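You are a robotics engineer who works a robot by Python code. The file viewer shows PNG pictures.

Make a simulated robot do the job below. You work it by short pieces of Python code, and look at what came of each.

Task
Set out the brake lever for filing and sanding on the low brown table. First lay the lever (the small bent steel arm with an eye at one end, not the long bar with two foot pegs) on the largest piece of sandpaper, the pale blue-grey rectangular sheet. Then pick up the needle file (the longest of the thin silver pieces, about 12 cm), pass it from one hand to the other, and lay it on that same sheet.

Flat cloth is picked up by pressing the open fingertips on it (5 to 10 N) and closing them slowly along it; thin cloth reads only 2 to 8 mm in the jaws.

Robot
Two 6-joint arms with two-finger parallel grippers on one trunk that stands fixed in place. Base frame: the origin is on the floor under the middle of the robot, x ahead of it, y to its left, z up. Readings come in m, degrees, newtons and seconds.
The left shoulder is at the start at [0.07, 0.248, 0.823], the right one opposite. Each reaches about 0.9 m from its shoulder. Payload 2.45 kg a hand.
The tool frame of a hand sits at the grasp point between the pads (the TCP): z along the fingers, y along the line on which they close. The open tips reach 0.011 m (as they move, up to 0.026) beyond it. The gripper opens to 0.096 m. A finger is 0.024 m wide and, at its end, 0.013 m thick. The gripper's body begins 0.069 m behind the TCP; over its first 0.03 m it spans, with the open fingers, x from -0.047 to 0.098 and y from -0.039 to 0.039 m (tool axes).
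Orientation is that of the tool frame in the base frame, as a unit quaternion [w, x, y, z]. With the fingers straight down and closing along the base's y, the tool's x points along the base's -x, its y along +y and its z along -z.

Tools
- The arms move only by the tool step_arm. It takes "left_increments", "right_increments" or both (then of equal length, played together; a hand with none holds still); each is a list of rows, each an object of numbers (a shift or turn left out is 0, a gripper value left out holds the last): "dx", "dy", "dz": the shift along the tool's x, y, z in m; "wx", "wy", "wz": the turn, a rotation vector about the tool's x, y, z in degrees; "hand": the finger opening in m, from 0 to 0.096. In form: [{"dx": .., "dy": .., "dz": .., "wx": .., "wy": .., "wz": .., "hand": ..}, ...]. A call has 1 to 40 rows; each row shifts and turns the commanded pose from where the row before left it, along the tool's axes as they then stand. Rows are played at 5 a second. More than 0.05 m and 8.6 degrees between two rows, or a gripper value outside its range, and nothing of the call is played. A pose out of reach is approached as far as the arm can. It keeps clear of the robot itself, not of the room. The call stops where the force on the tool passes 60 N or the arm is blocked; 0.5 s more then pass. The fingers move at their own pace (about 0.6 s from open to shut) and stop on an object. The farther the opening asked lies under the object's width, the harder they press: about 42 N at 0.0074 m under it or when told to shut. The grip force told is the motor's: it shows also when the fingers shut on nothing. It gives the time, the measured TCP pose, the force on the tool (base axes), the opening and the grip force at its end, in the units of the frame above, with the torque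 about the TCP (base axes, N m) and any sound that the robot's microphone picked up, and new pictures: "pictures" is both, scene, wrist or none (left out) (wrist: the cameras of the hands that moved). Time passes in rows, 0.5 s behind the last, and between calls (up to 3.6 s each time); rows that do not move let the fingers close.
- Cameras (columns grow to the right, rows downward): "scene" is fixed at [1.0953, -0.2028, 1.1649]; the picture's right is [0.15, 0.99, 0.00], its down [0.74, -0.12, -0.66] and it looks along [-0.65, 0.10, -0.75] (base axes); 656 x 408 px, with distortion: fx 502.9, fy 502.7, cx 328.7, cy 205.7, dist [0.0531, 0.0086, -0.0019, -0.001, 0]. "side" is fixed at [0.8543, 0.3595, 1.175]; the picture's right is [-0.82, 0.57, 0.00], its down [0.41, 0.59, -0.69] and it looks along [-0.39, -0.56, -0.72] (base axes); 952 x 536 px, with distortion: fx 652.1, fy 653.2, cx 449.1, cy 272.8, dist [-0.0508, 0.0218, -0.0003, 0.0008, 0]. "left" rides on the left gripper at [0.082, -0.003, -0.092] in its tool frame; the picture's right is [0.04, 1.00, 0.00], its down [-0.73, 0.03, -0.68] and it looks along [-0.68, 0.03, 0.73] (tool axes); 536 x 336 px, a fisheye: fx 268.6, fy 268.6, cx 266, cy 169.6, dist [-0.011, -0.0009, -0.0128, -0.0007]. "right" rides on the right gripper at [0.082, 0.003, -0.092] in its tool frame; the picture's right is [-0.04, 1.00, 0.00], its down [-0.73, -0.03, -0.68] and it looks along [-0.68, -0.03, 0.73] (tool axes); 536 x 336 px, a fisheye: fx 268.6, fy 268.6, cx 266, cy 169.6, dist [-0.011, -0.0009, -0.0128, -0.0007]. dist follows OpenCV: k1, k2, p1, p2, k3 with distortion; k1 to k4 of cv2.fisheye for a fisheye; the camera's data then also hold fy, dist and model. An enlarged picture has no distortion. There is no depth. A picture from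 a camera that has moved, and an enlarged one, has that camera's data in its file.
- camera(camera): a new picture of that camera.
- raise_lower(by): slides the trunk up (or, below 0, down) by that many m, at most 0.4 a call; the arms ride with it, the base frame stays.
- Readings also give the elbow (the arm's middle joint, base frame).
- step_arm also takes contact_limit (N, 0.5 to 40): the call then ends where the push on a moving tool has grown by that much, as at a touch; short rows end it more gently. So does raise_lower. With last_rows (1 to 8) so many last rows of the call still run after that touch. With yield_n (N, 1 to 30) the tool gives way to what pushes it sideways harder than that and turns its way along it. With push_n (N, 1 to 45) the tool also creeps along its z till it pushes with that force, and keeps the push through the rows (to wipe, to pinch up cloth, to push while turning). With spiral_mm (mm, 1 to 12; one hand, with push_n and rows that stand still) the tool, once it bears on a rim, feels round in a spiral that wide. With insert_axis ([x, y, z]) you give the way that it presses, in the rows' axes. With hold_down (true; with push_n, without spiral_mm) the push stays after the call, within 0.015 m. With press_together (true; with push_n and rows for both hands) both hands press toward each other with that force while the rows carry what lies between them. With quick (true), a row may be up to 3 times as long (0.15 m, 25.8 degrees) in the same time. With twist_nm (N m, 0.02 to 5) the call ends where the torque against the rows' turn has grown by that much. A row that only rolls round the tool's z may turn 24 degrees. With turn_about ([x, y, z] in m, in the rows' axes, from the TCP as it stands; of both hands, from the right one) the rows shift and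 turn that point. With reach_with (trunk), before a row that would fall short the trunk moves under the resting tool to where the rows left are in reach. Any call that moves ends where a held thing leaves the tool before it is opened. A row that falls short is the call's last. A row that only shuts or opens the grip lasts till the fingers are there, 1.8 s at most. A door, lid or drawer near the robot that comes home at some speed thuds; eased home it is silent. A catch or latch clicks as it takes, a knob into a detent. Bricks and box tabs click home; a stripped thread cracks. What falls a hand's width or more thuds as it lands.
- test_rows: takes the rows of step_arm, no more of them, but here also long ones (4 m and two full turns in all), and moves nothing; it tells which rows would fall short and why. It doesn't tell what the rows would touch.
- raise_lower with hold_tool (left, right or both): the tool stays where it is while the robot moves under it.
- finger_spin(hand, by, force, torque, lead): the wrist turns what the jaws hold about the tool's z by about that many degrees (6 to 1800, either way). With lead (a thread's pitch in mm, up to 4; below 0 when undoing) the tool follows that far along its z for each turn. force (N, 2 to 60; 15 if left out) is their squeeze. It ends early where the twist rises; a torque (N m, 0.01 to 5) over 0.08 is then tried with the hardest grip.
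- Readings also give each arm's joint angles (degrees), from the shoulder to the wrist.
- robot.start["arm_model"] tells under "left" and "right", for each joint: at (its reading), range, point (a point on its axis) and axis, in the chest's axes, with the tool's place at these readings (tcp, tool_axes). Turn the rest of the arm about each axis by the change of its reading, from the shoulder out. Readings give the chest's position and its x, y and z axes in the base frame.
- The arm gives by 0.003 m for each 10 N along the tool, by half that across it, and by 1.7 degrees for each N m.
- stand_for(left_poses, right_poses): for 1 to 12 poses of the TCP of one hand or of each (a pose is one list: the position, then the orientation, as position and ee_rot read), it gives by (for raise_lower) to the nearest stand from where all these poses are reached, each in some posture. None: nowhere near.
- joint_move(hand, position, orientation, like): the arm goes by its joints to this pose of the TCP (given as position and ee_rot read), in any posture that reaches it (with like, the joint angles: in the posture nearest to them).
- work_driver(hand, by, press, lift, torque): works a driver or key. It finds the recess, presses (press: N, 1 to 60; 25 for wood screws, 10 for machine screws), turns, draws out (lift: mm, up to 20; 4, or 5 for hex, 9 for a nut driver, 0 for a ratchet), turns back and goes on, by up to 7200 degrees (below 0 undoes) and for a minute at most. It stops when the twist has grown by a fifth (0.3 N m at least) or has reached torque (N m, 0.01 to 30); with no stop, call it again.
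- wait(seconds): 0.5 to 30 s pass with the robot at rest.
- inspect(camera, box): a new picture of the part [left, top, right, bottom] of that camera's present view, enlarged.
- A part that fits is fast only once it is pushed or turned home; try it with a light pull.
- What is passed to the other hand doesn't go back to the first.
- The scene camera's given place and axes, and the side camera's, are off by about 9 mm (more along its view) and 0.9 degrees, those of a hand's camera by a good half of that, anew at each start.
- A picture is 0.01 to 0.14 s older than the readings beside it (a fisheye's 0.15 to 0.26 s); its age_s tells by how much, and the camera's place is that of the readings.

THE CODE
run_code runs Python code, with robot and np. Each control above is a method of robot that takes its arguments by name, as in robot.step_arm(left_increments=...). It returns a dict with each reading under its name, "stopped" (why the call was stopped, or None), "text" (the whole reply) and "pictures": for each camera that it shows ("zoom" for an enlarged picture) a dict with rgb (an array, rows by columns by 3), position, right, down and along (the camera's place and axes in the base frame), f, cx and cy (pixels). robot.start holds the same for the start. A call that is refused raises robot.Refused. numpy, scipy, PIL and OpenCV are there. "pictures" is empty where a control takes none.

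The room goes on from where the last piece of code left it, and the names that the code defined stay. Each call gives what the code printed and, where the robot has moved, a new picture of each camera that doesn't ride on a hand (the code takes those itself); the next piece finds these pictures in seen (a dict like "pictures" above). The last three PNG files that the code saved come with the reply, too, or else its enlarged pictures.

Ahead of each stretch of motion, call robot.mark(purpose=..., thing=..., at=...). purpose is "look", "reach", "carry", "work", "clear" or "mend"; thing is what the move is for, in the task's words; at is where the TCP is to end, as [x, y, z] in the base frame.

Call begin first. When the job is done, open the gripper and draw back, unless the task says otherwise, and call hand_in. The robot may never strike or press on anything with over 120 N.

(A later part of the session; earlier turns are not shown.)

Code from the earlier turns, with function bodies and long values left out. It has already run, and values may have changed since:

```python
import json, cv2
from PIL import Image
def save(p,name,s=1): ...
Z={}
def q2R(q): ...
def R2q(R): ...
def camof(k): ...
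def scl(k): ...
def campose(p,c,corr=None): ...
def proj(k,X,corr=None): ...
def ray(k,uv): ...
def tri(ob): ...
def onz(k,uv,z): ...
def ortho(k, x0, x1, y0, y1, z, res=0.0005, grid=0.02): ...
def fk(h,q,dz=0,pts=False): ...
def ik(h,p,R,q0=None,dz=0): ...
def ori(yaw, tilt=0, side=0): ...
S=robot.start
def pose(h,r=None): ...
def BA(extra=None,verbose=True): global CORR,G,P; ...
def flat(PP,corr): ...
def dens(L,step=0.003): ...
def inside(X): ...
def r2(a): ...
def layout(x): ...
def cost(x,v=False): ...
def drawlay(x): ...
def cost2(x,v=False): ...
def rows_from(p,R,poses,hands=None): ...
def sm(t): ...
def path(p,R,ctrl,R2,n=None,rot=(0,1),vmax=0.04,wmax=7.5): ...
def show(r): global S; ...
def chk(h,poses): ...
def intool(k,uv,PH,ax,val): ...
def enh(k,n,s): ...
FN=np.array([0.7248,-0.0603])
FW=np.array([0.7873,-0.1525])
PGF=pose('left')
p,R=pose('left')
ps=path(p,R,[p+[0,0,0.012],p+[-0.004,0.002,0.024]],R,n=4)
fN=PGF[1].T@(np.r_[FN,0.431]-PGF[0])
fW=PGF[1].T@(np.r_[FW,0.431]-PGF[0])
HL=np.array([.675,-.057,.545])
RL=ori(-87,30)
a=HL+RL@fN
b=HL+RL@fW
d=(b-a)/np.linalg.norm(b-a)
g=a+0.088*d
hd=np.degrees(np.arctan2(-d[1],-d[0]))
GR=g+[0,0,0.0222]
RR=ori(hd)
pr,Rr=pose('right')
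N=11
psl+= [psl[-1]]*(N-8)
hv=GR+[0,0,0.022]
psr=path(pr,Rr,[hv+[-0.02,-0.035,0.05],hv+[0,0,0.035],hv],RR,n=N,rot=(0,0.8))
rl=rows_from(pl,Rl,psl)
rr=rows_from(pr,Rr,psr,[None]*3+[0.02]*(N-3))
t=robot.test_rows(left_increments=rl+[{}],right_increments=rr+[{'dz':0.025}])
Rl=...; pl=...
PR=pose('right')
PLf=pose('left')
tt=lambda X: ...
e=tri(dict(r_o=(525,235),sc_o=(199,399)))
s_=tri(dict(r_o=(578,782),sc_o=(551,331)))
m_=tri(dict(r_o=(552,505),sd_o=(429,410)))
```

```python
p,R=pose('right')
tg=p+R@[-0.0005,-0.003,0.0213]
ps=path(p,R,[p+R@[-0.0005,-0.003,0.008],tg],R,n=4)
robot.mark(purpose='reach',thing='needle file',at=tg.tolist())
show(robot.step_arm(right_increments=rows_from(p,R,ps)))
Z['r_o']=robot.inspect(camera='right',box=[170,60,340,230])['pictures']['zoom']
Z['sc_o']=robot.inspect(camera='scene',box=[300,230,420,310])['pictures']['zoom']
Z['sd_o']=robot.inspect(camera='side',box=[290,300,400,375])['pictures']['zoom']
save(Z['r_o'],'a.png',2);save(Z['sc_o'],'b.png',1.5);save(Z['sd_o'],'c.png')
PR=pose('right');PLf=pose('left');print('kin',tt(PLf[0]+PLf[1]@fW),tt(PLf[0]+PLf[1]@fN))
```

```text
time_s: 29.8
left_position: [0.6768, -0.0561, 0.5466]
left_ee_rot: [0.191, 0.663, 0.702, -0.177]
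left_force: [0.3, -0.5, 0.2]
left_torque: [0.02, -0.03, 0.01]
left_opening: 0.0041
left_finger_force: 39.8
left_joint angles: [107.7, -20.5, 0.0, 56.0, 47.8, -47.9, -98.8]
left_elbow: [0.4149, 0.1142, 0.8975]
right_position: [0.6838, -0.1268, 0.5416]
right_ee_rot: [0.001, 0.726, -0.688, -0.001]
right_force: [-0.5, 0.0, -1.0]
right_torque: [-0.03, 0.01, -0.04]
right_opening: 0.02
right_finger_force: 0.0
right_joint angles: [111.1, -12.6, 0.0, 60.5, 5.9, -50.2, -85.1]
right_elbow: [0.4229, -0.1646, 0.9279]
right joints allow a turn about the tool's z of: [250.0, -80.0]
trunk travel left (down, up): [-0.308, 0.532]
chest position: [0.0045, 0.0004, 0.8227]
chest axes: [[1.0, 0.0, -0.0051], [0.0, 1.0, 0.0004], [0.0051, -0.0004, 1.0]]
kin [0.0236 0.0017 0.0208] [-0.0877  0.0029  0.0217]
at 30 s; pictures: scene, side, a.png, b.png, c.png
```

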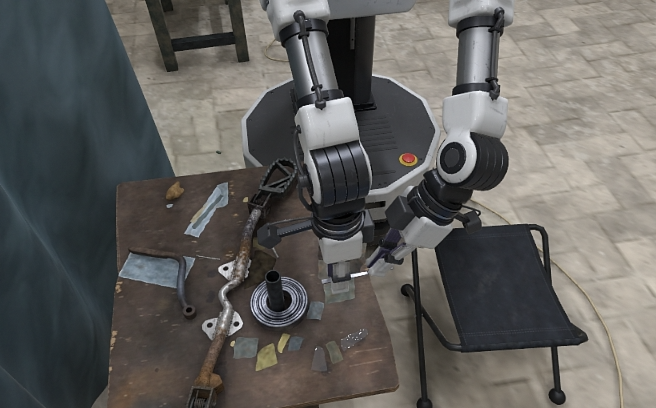

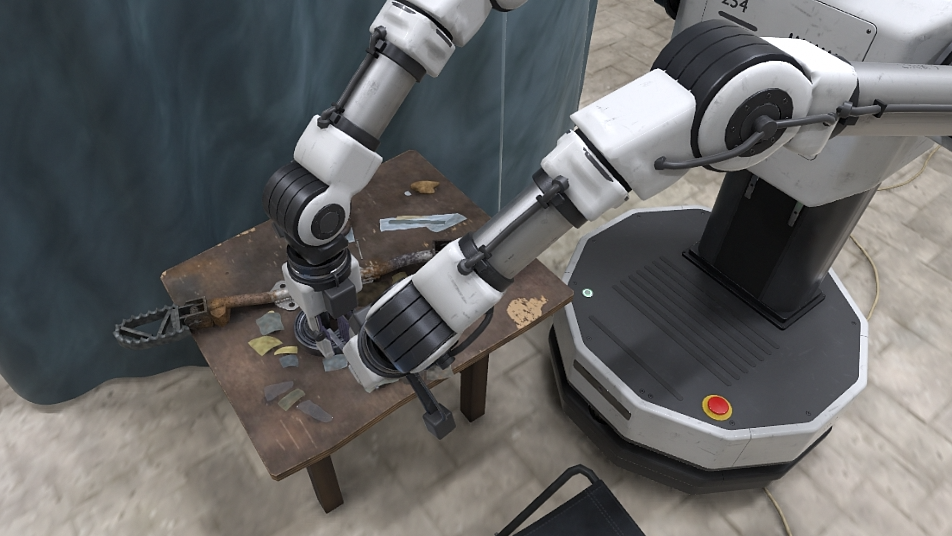

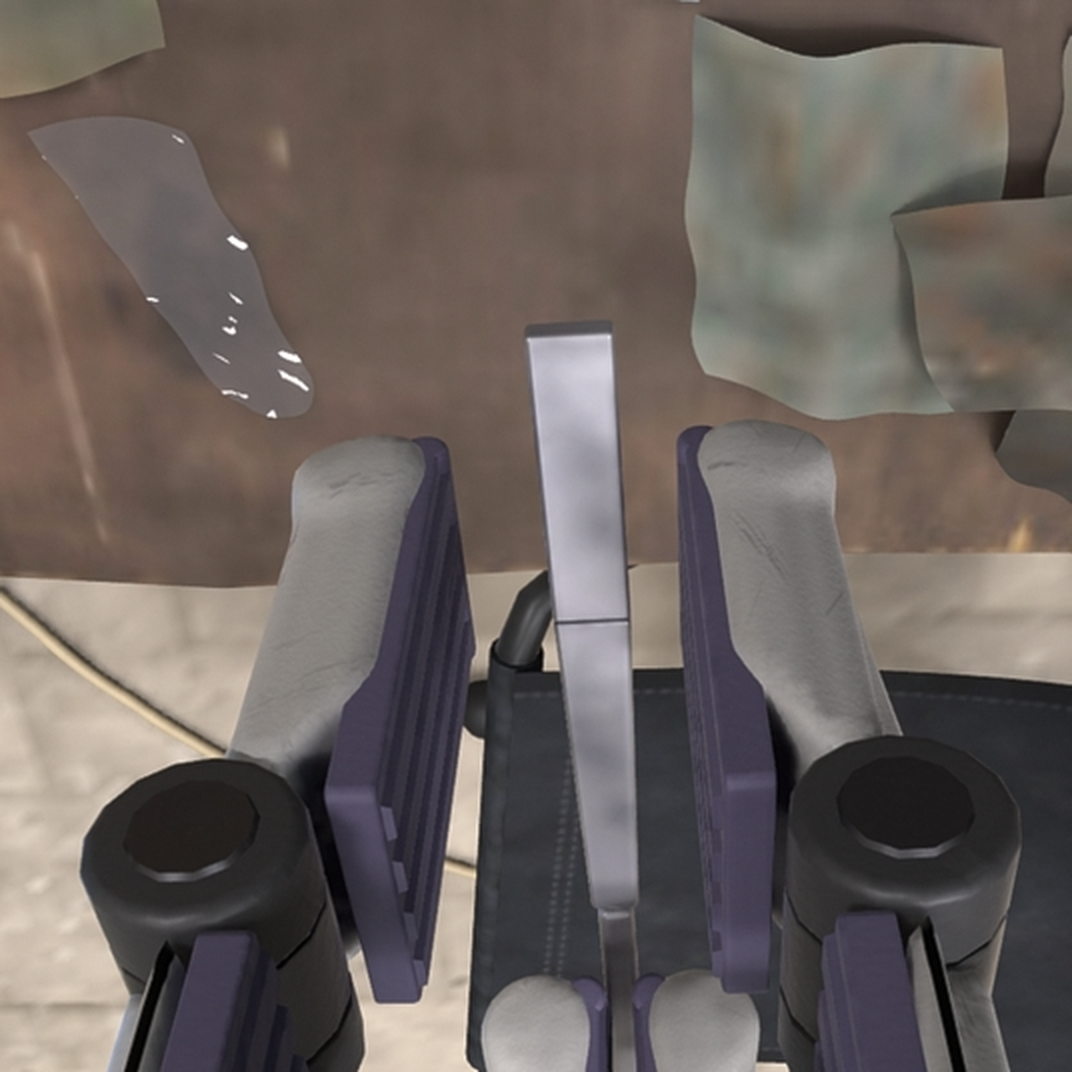

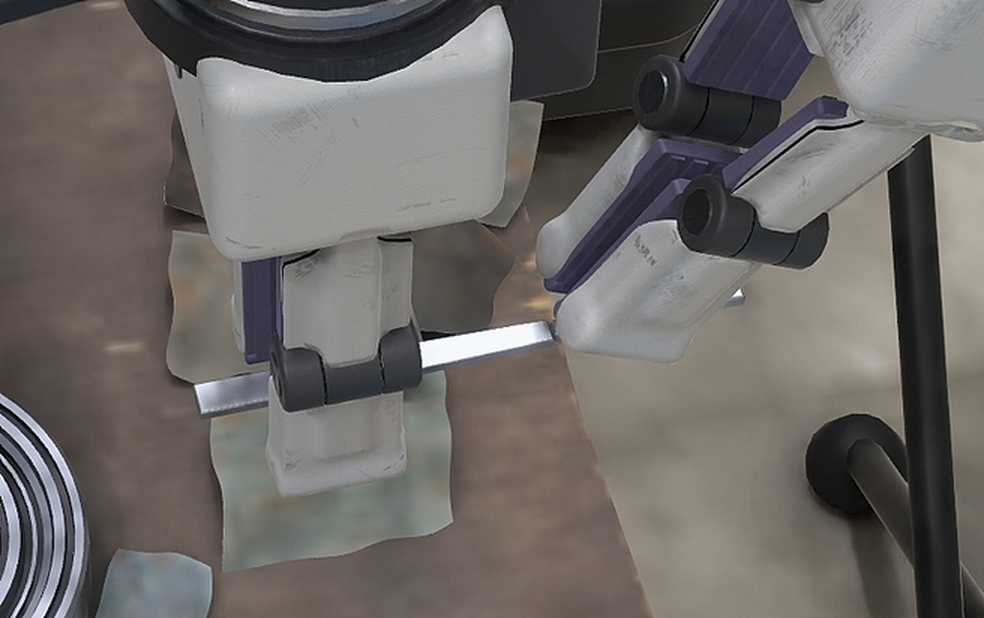

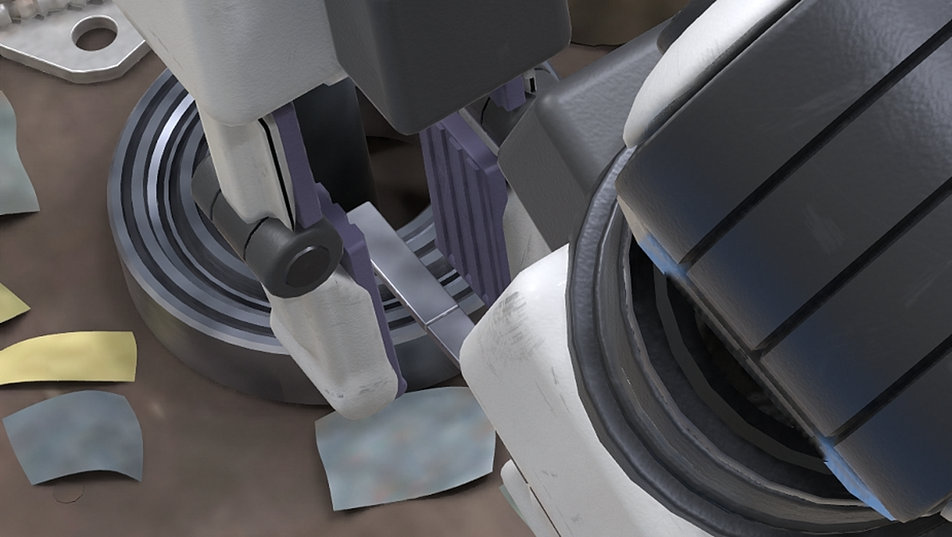

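```python
print('end sc',tt(tri(dict(r_o=(569,336),sc_o=(199,399)))),'pad sc',tt(tri(dict(r_o=(678,430),sc_o=(251,363)))))
print('end sd',tt(tri(dict(r_o=(569,336),sd_o=(358,208)))),'mid sd',tt(tri(dict(r_o=(592,621),sd_o=(441,315)))))
print('pad sd',tt(tri(dict(r_o=(678,430),sd_o=(437,249)))),tt(tri(dict(r_o=(476,660),sd_o=(405,393)))))
```

```text
end sc [0.0224 0.0044 0.0236] pad sc [0.0101 0.0132 0.0281]
end sd [0.0235 0.0042 0.0215] mid sd [-0.0058  0.0038  0.0218]
pad sd [0.011  0.0124 0.027 ] [-0.0135 -0.0084  0.0259]
at 30 s; pictures: none, as the robot has not moved
```

```python
p,R=pose('right')
robot.mark(purpose='reach',thing='needle file',at=(p+R@[0,0.0012,0]).tolist())
show(robot.step_arm(right_increments=[{'dy':0.0012,'hand':0.014},{'hand':0.0},{},{}]))
Z['r_o']=robot.inspect(camera='right',box=[170,60,340,230])['pictures']['zoom']
Z['sc_o']=robot.inspect(camera='scene',box=[300,230,420,310])['pictures']['zoom']
Z['sd_o']=robot.inspect(camera='side',box=[290,300,400,375])['pictures']['zoom']
save(Z['r_o'],'a.png',2);save(Z['sc_o'],'b.png',1.5);save(Z['sd_o'],'c.png')
PR=pose('right');PLf=pose('left');print('kin',tt(PLf[0]+PLf[1]@fW),tt(PLf[0]+PLf[1]@fN))
```

```text
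time_s: 31.2
left_position: [0.6766, -0.056, 0.5466]
left_ee_rot: [0.191, 0.663, 0.702, -0.177]
left_force: [1.3, 0.9, -0.3]
left_mean force: [1.19, 0.56, 0.2]
left_torque: [-0.03, -0.05, -0.06]
left_opening: 0.0041
left_finger_force: 40.0
left_joint angles: [107.8, -20.5, 0.0, 56.2, 48.0, -47.8, -99.2]
left_elbow: [0.4151, 0.1168, 0.9029]
right_position: [0.6812, -0.1272, 0.5409]
right_ee_rot: [-0.002, 0.729, -0.685, 0.001]
right_force: [-2.3, -1.0, 0.6]
right_mean force: [-1.09, -0.66, -0.23]
right_torque: [-0.01, 0.03, 0.14]
right_opening: 0.007
right_finger_force: 42.1
right_joint angles: [111.5, -12.7, 0.0, 61.4, 6.1, -49.4, -85.6]
right_elbow: [0.4204, -0.1665, 0.9291]
right joints allow a turn about the tool's z of: [250.0, -80.0]
trunk travel left (down, up): [-0.308, 0.532]
chest position: [0.0045, 0.0004, 0.8227]
chest axes: [[1.0, 0.0, -0.0052], [0.0, 1.0, 0.0004], [0.0052, -0.0004, 1.0]]
kin [ 0.0233 -0.0004  0.0201] [-0.0881 -0.0001  0.0211]
at 31 s; pictures: scene, side, a.png, b.png, c.png
```

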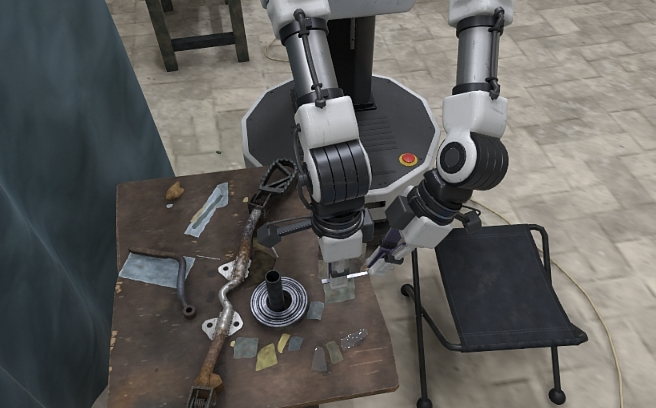

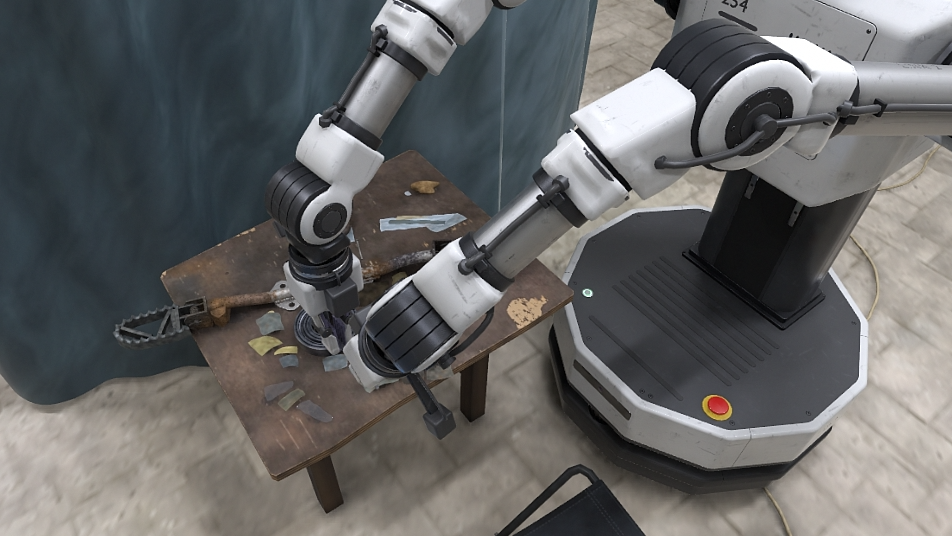

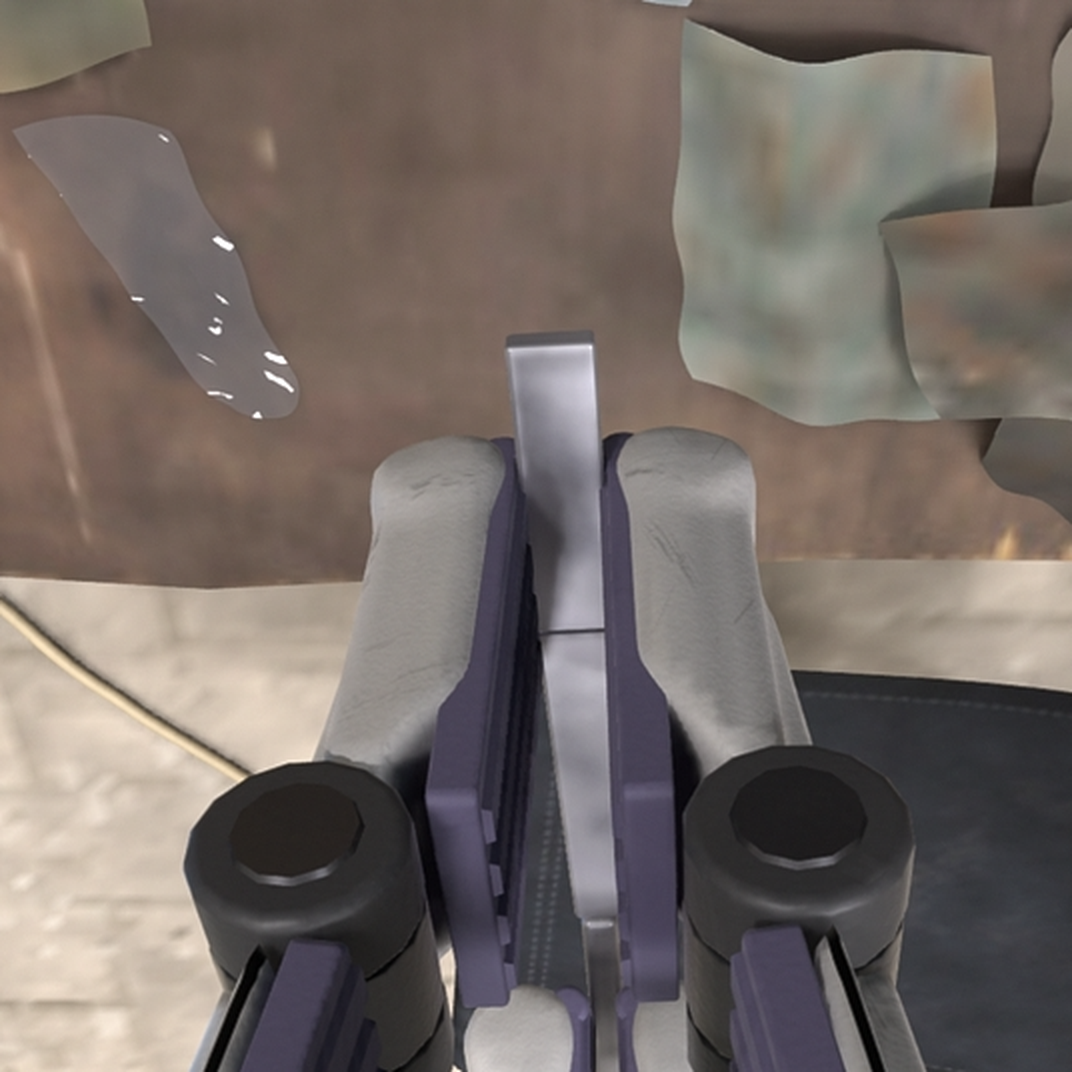

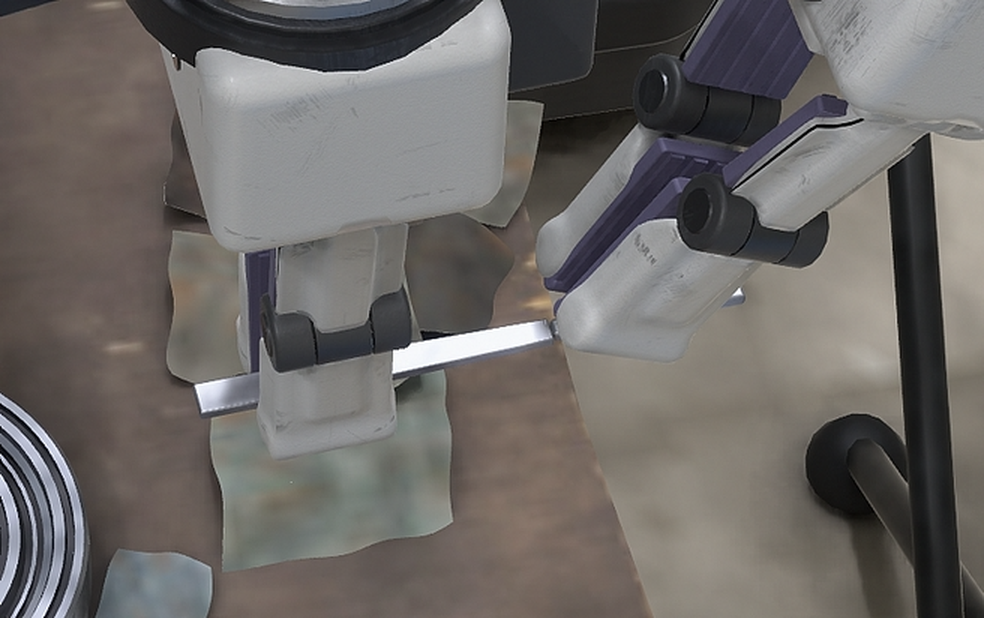

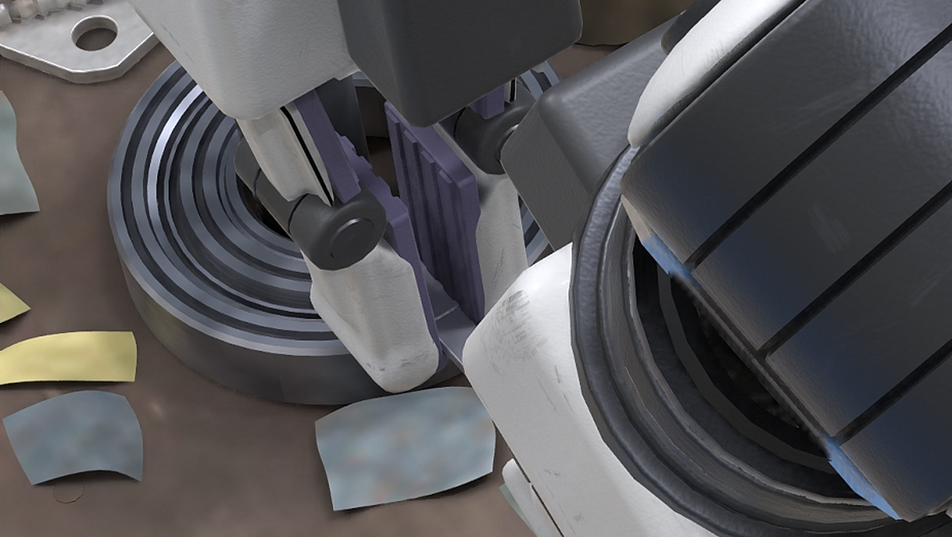

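```python
p,R=pose('left')
tg=np.array([0.645,0.075,0.62])
ps=path(p,R,[p-R[:,2]*0.045,tg],R,n=7)
rows=[{'hand':0.03},{}]+rows_from(p,R,ps,[None,None]+[0.06]*5)
robot.mark(purpose='clear',thing='needle file',at=tg.tolist())
show(robot.step_arm(left_increments=rows))
Z['r_o']=robot.inspect(camera='right',box=[150,60,360,270])['pictures']['zoom']
Z['sc_o']=robot.inspect(camera='scene',box=[300,230,420,310])['pictures']['zoom']
Z['sc_p']=robot.inspect(camera='scene',box=[90,210,260,330])['pictures']['zoom']
save(Z['r_o'],'a.png',2);save(Z['sc_o'],'b.png',1.5)
def drawfile(c,hd):
    im=ortho('sc_p',0.46,0.68,-0.53,-0.33,0.437,res=0.00025,grid=0.01)
    im2=ortho('sc_p',0.46,0.68,-0.53,-0.33,0.4303,res=0.00025,grid=0.01)
    px=lambda p:(int((p[1]+.53)/.00025),int((p[0]-.46)/.00025))
    d=r2(hd)[:,0];n=r2(hd)[:,1];c=np.array(c)
    for i in(im,im2):
        cv2.polylines(i,[np.array([px(c+a*d+b*n) for a,b in((-.0233,-.0035),(-.0233,.0035),(.088,.002),(.088,-.002))])],True,(255,255,255),1)
        cv2.polylines(i,[np.array([px(c+a*d+b*n) for a,b in((-.012,-.021),(-.012,.021),(.012,.021),(.012,-.021))])],True,(0,255,0),1)
    return np.hstack([im,im2])
Image.fromarray(drawfile([0.533,-0.472],65)).save('c.png')
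```

```text
time_s: 34.2
left_position: [0.6439, 0.0743, 0.6169]
left_ee_rot: [0.19, 0.663, 0.702, -0.177]
left_force: [-0.1, -0.2, -0.6]
left_torque: [-0.01, 0.02, 0.0]
left_opening: 0.0599
left_finger_force: 0.0
left_joint angles: [123.5, -8.8, 0.0, 79.6, 48.8, -48.5, -114.3]
left_elbow: [0.3957, 0.1892, 1.0018]
right_position: [0.6814, -0.1267, 0.5409]
right_ee_rot: [-0.001, 0.726, -0.688, 0.001]
right_force: [0.1, 0.2, -0.2]
right_torque: [0.01, 0.0, 0.0]
right_opening: 0.007
right_finger_force: 42.0
right_joint angles: [111.5, -12.8, 0.0, 61.4, 6.0, -49.3, -85.2]
right_elbow: [0.4204, -0.1665, 0.9291]
left joints allow a turn about the tool's z of: [50.0, -280.0]
trunk travel left (down, up): [-0.308, 0.532]
chest position: [0.0044, 0.0008, 0.8227]
chest axes: [[1.0, 0.0, -0.005], [0.0, 1.0, -0.0001], [0.005, 0.0001, 1.0]]
at 34 s; pictures: scene, side, a.png, b.png, c.png
```

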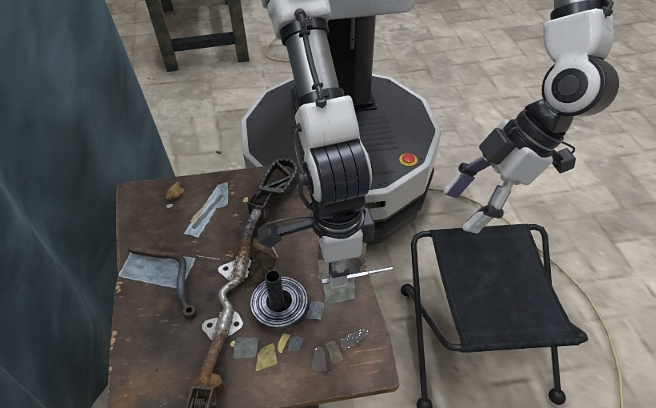

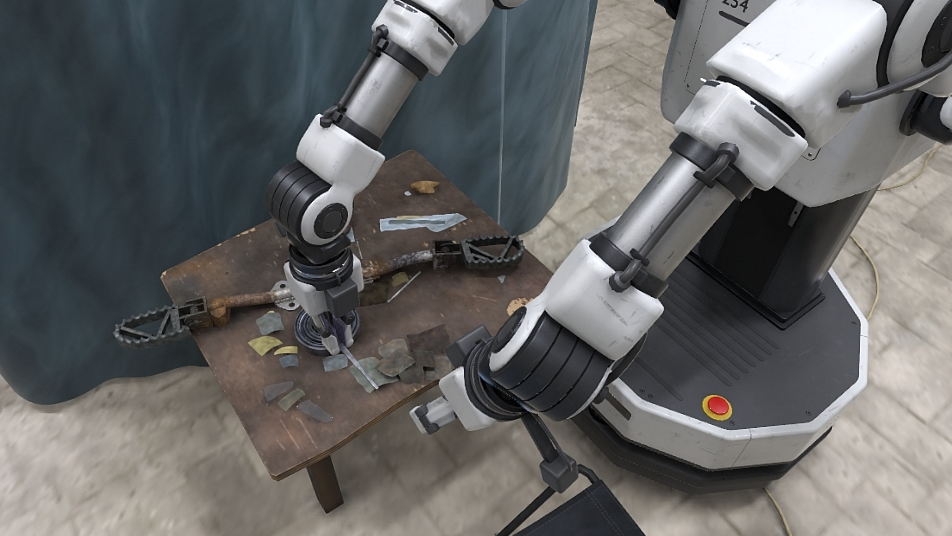

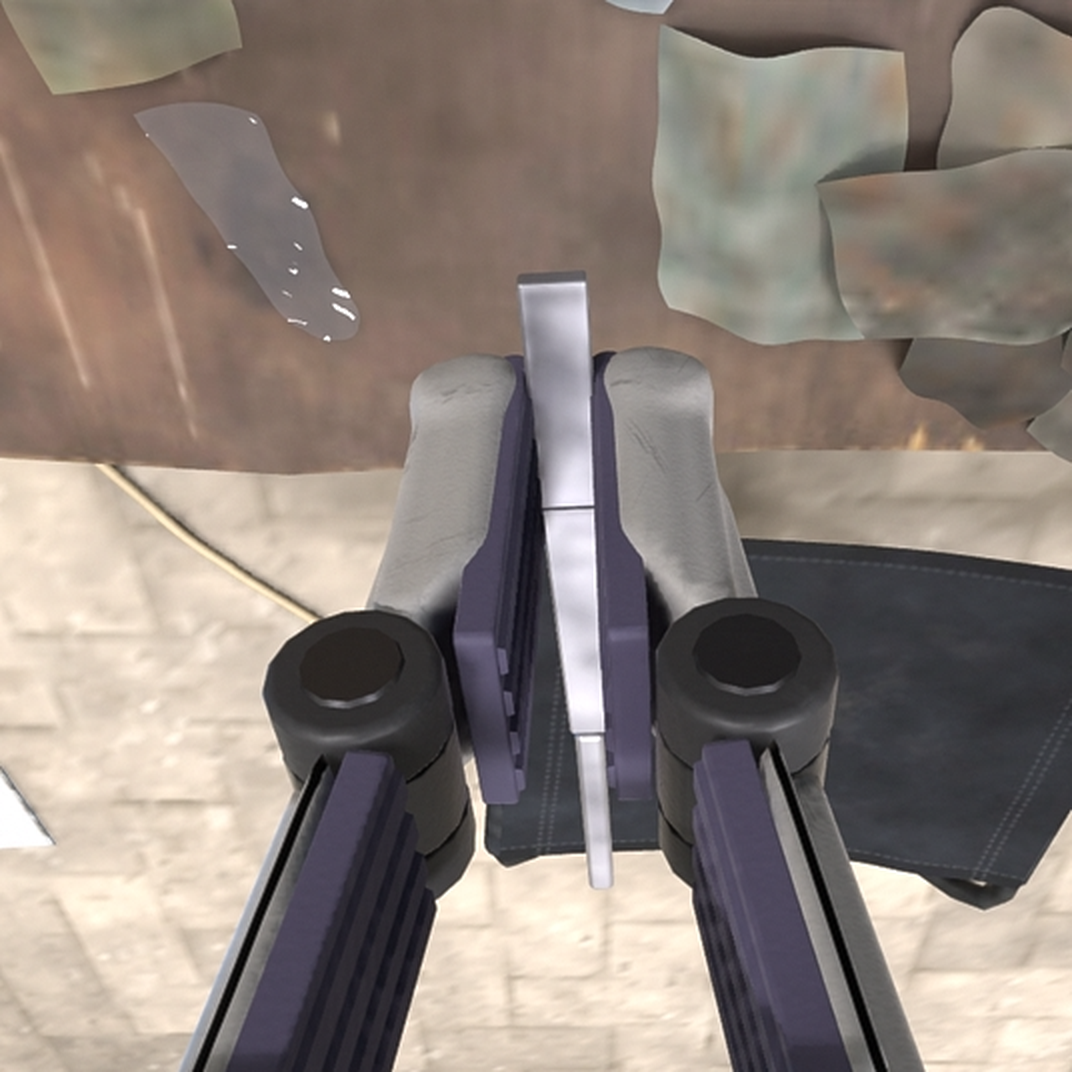

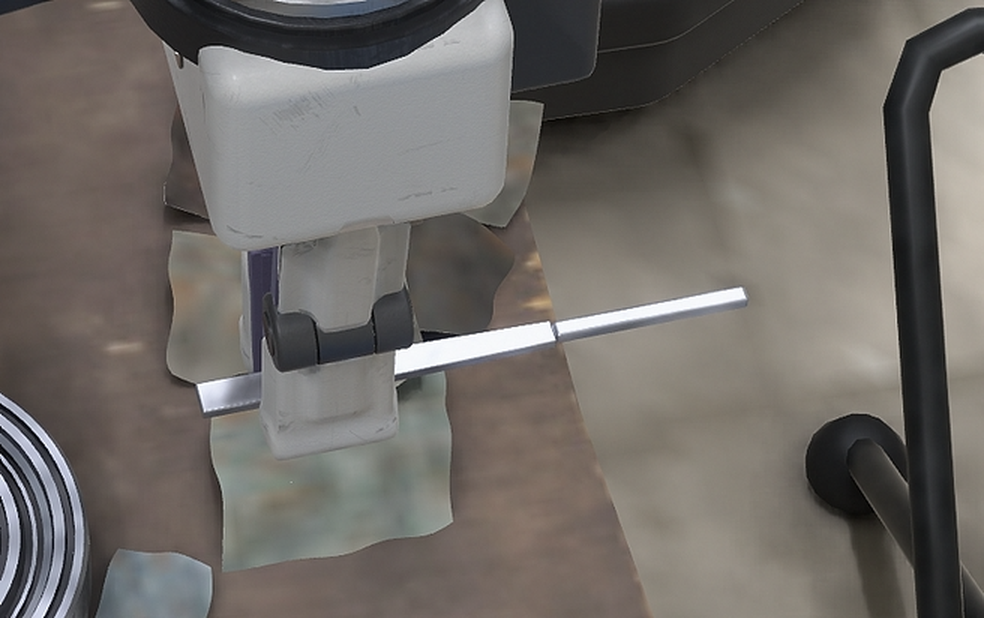

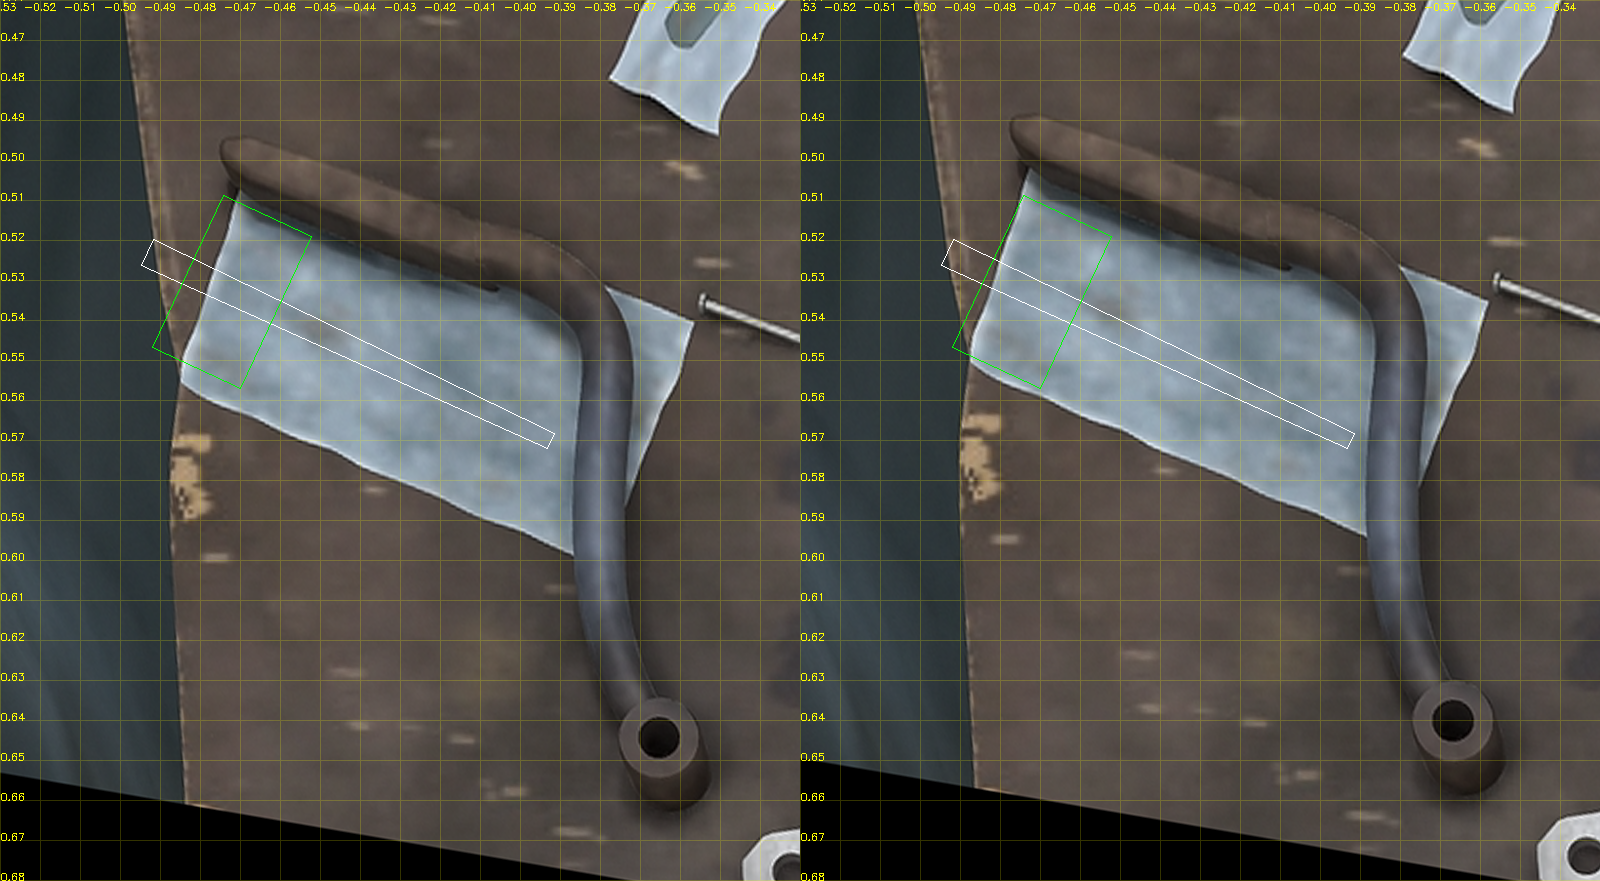

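```python
def projfish(p,c,X):
    o,R=campose(p,c);v=(X-o)@R;r=np.hypot(v[...,0],v[...,1]);th=np.arctan2(r,v[...,2]);k=p['dist']
    td=th*(1+k[0]*th**2+k[1]*th**4+k[2]*th**6+k[3]*th**8)
    return np.stack([p['f']*td*v[...,0]/r+p['cx'],p['f']*td*v[...,1]/r+p['cy']],-1)
def samp(img,uv): return cv2.remap(img.astype('f').mean(2),uv[...,0].astype('f'),uv[...,1].astype('f'),cv2.INTER_LINEAR)
def hp(a): return cv2.GaussianBlur(a,(0,0),1.5)-cv2.GaussianBlur(a,(0,0),10)
def ncc(a,b): a=a-a.mean();b=b-b.mean();return (a*b).sum()/np.sqrt((a*a).sum()*(b*b).sum())
Xg,Zg=np.meshgrid(np.arange(0.42,0.60,0.002),np.arange(0.46,0.62,0.002))
res=[]
for y in np.arange(-0.55,-0.85,-0.005):
  for sx in(-0.4,-0.2,0,0.2,0.4):
    X=np.stack([Xg,y+sx*(Xg-0.5),Zg],-1)
    a=hp(samp(Z['r0']['rgb'],projfish(Z['r0'],'right',X)))
    b=hp(samp(Z['sd_t']['rgb'],proj('sd_t',X)));c=hp(samp(Z['sc_t']['rgb'],(proj('sc_t',X)+.5)/1.5-.5))
    res.append((ncc(a,b)+ncc(a,c)+ncc(b,c),y,sx,ncc(a,b),ncc(a,c),ncc(b,c)))
print(np.array(sorted(res,reverse=True)[:8]))
```

```text
code33:8: RuntimeWarning: invalid value encountered in scalar divide
  def ncc(a,b): a=a-a.mean();b=b-b.mean();return (a*b).sum()/np.sqrt((a*a).sum()*(b*b).sum())
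[[ 0.668  -0.605   0.2     0.2335  0.0299  0.4046]
 [ 0.6013 -0.605   0.4     0.1188  0.2517  0.2308]
 [ 0.5509 -0.615  -0.4     0.1758  0.1028  0.2723]
 [ 0.5489 -0.625  -0.4     0.091   0.0769  0.381 ]
 [ 0.5465 -0.615   0.4     0.1148  0.3592  0.0724]
 [ 0.5427 -0.62   -0.4     0.1024  0.0946  0.3456]
 [ 0.5237 -0.62   -0.2     0.2485  0.02    0.2552]
 [ 0.5173 -0.61    0.      0.2564  0.0216  0.2394]]
at 34 s; pictures: none, as the robot has not moved
```

```python
p,R=pose('right')
FP=np.array([0.5345,-0.4715]);RP=ori(65)
ps=path(p,R,[p+[-0.02,-0.01,0.06],[0.60,-0.28,0.63],[0.540,-0.45,0.57],[*FP,0.53],[*FP,0.476]],RP,rot=(0.1,0.85),vmax=0.038)
for a,b in ps:
    F=np.array([a+b@[x,0,0.025] for x in np.linspace(-.088,.023,12)]);print(a,round(np.linalg.norm(F[:,:2]-P['tube'][:2],axis=1).min(),3),round(F[0,2],3))
rows=rows_from(p,R,ps)
t=robot.test_rows(right_increments=rows+[{'dz':0.022}]);print(t['text'])
assert 'every row' in t['text']
robot.mark(purpose='carry',thing='needle file',at=[0.5345,-0.4715,0.456])
show(robot.step_arm(right_increments=rows))
Z['r_p']=robot.inspect(camera='right',box=[140,40,370,270])['pictures']['zoom']
Z['sc_p2']=robot.inspect(camera='scene',box=[70,200,240,320])['pictures']['zoom']
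Z['sd_p']=robot.inspect(camera='side',box=[240,155,430,275])['pictures']['zoom']
PR=pose('right')
im=np.array(Image.fromarray(Z['r_p']['rgb']).resize((1072,1072),Image.LANCZOS))
for n in 'ABCD': cv2.circle(im,tuple(int(v) for v in proj('r_p',P[n])),4,(255,0,0),-1)
Image.fromarray(im).save('a.png');save(Z['sc_p2'],'b.png',1.5);save(Z['sd_p'],'c.png')
```

```text
[ 0.6801 -0.1275  0.5446] 0.073 0.52
[ 0.6759 -0.1318  0.5541] 0.068 0.529
[ 0.6686 -0.1425  0.5662] 0.057 0.541
[ 0.6586 -0.1603  0.5773] 0.039 0.552
[ 0.6469 -0.184   0.586 ] 0.024 0.561
[ 0.634  -0.2122  0.5915] 0.032 0.567
[ 0.6205 -0.2436  0.594 ] 0.042 0.569
[ 0.6067 -0.277   0.5932] 0.049 0.568
[ 0.593  -0.3112  0.5894] 0.053 0.564
[ 0.5798 -0.3451  0.5827] 0.073 0.558
[ 0.5676 -0.3777  0.5731] 0.101 0.548
[ 0.5565 -0.4077  0.5607] 0.129 0.536
[ 0.5472 -0.4337  0.5455] 0.155 0.52
[ 0.5403 -0.4538  0.5276] 0.176 0.503
[ 0.5362 -0.4659  0.5083] 0.188 0.483
[ 0.5348 -0.4705  0.4913] 0.193 0.466
[ 0.5345 -0.4714  0.48  ] 0.194 0.455
[ 0.5345 -0.4715  0.476 ] 0.194 0.451
every row is in reach
time_s: 38.1
left_position: [0.6448, 0.0735, 0.6174]
left_ee_rot: [0.19, 0.664, 0.702, -0.177]
left_force: [0.5, -0.3, -0.3]
left_torque: [0.02, 0.0, 0.04]
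left_opening: 0.0599
left_finger_force: 0.1
left_joint angles: [123.5, -8.7, 0.0, 79.5, 48.8, -48.5, -114.3]
left_elbow: [0.3944, 0.1911, 0.9988]
right_position: [0.5354, -0.4723, 0.476]
right_ee_rot: [-0.003, -0.542, 0.841, 0.0]
right_force: [0.2, 0.1, 0.3]
right_torque: [0.0, 0.02, -0.03]
right_opening: 0.007
right_finger_force: 41.9
right_joint angles: [118.7, 33.2, 0.0, 90.0, -33.6, -28.7, -65.2]
right_elbow: [0.3592, -0.4552, 0.9464]
right joints allow a turn about the tool's z of: [240.0, -100.0]
trunk travel left (down, up): [-0.308, 0.532]
chest position: [0.0033, -0.0011, 0.8229]
chest axes: [[1.0, -0.0001, -0.0046], [0.0001, 1.0, 0.0015], [0.0046, -0.0015, 1.0]]
at 38 s; pictures: scene, side, a.png, b.png, c.png
```

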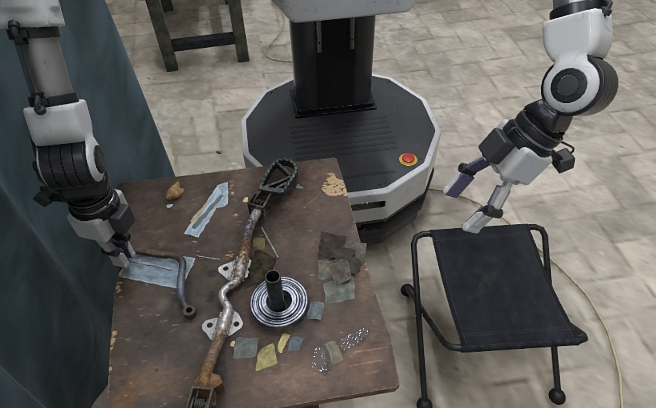

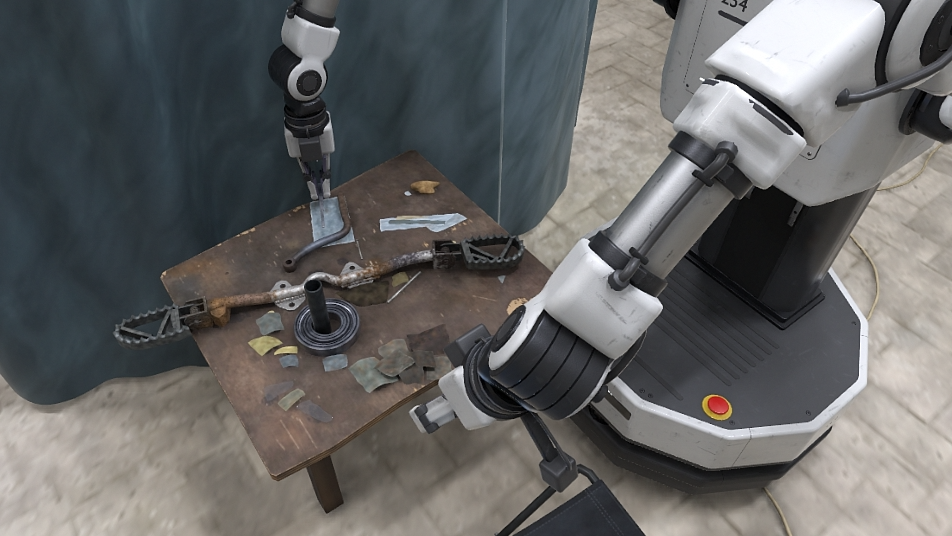

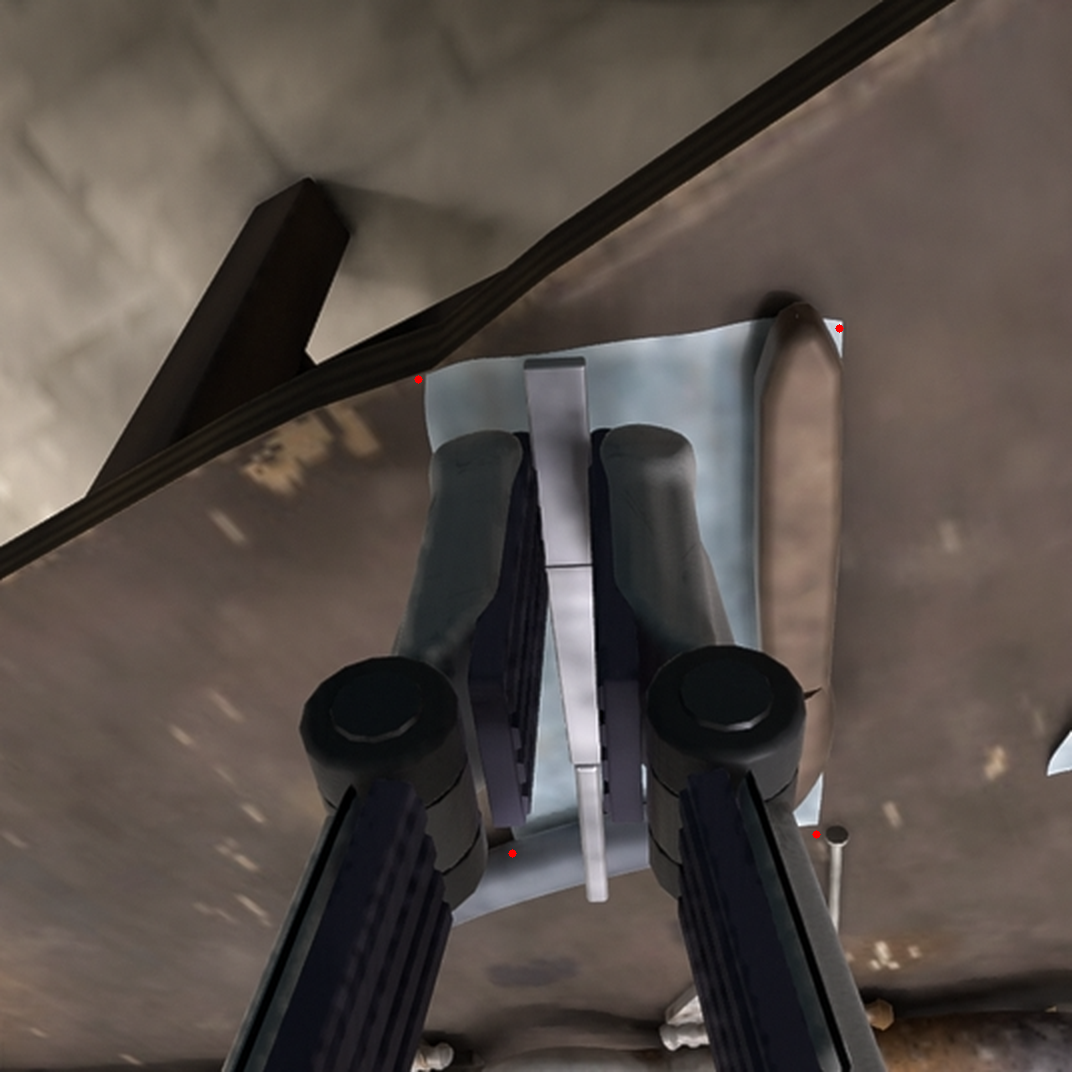

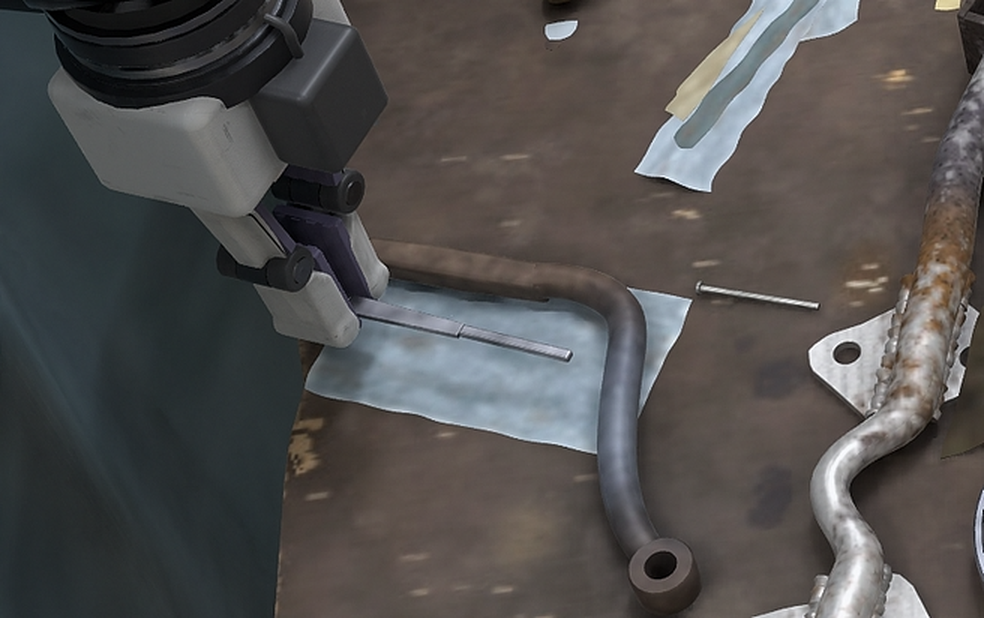

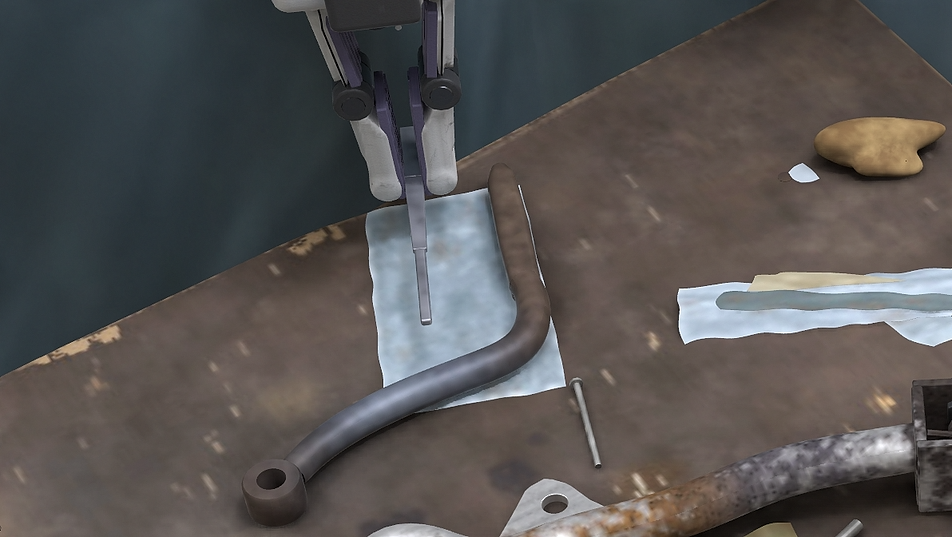

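```python
he=tri(dict(sc_p2=(572,353),sd_p=(426,322),r_p=(597,901)));we=tri(dict(sd_p=(407,127),r_p=(555,366)));print(he,we)
for uv in((603,380),(600,410),(608,340)): print('lever inner',onz('sc_p2',uv,0.437))
for uv in((757,390),(757,480),(757,560)): X=onz('r_p',uv,0.441);print('pedal inner',X,tt(X))
```

```text
[ 0.5707 -0.3917  0.4556] [ 0.5247 -0.4935  0.4571]
lever inner [ 0.5694 -0.3857  0.437 ]
lever inner [ 0.5814 -0.3863  0.437 ]
lever inner [ 0.553  -0.3846  0.437 ]
pedal inner [ 0.5066 -0.4701  0.441 ] [0.0097 0.027  0.0351]
pedal inner [ 0.5119 -0.4565  0.441 ] [-0.0048  0.0278  0.0351]
pedal inner [ 0.5173 -0.4428  0.441 ] [-0.0196  0.0286  0.035 ]
at 38 s; pictures: none, as the robot has not moved
```

```python
p,R=pose('right')
tg=np.array([0.5360,-0.4715,0.4525])
zs=[0.2,0.4,0.57,0.70,0.79,0.86,0.92,0.96,1.0]
ps=[(np.r_[p[:2]+(tg-p)[:2]*min(1,a/0.5),p[2]+(tg-p)[2]*a],R) for a in zs]
robot.mark(purpose='carry',thing='needle file',at=[0.536,-0.4715,0.455])
show(robot.step_arm(right_increments=rows_from(p,R,ps),contact_limit=3))
Z['r_p']=robot.inspect(camera='right',box=[140,40,370,270])['pictures']['zoom']
Z['sc_p2']=robot.inspect(camera='scene',box=[70,200,240,320])['pictures']['zoom']
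Z['sd_p']=robot.inspect(camera='side',box=[240,155,430,275])['pictures']['zoom']
save(Z['r_p'],'a.png',2);save(Z['sc_p2'],'b.png',1.5);save(Z['sd_p'],'c.png')
```

```text
time_s: 40.1
left_position: [0.6448, 0.0735, 0.6173]
left_ee_rot: [0.19, 0.664, 0.702, -0.177]
left_force: [0.0, 0.3, -0.6]
left_torque: [0.02, 0.03, -0.04]
left_opening: 0.0599
left_finger_force: 0.1
left_joint angles: [123.4, -8.7, 0.0, 79.5, 48.8, -48.5, -114.2]
left_elbow: [0.3944, 0.1911, 0.9988]
right_position: [0.5365, -0.4724, 0.4563]
right_ee_rot: [-0.002, -0.542, 0.841, -0.001]
right_force: [0.1, 0.8, 1.6]
right_torque: [0.02, 0.0, 0.01]
right_opening: 0.007
right_finger_force: 41.9
right_joint angles: [115.5, 32.4, 0.0, 88.3, -31.0, -26.8, -67.2]
right_elbow: [0.3693, -0.4488, 0.9309]
right joints allow a turn about the tool's z of: [240.0, -100.0]
trunk travel left (down, up): [-0.308, 0.532]
chest position: [0.0032, -0.0009, 0.8229]
chest axes: [[1.0, 0.0001, -0.0044], [0.0, 1.0, 0.0013], [0.0044, -0.0013, 1.0]]
stopped in row 8 (right hand): the force on the tool changed by as much as was asked; the commanded pose now lies on the row's line, as far along as the tool got
at 40 s; pictures: scene, side, a.png, b.png, c.png
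```

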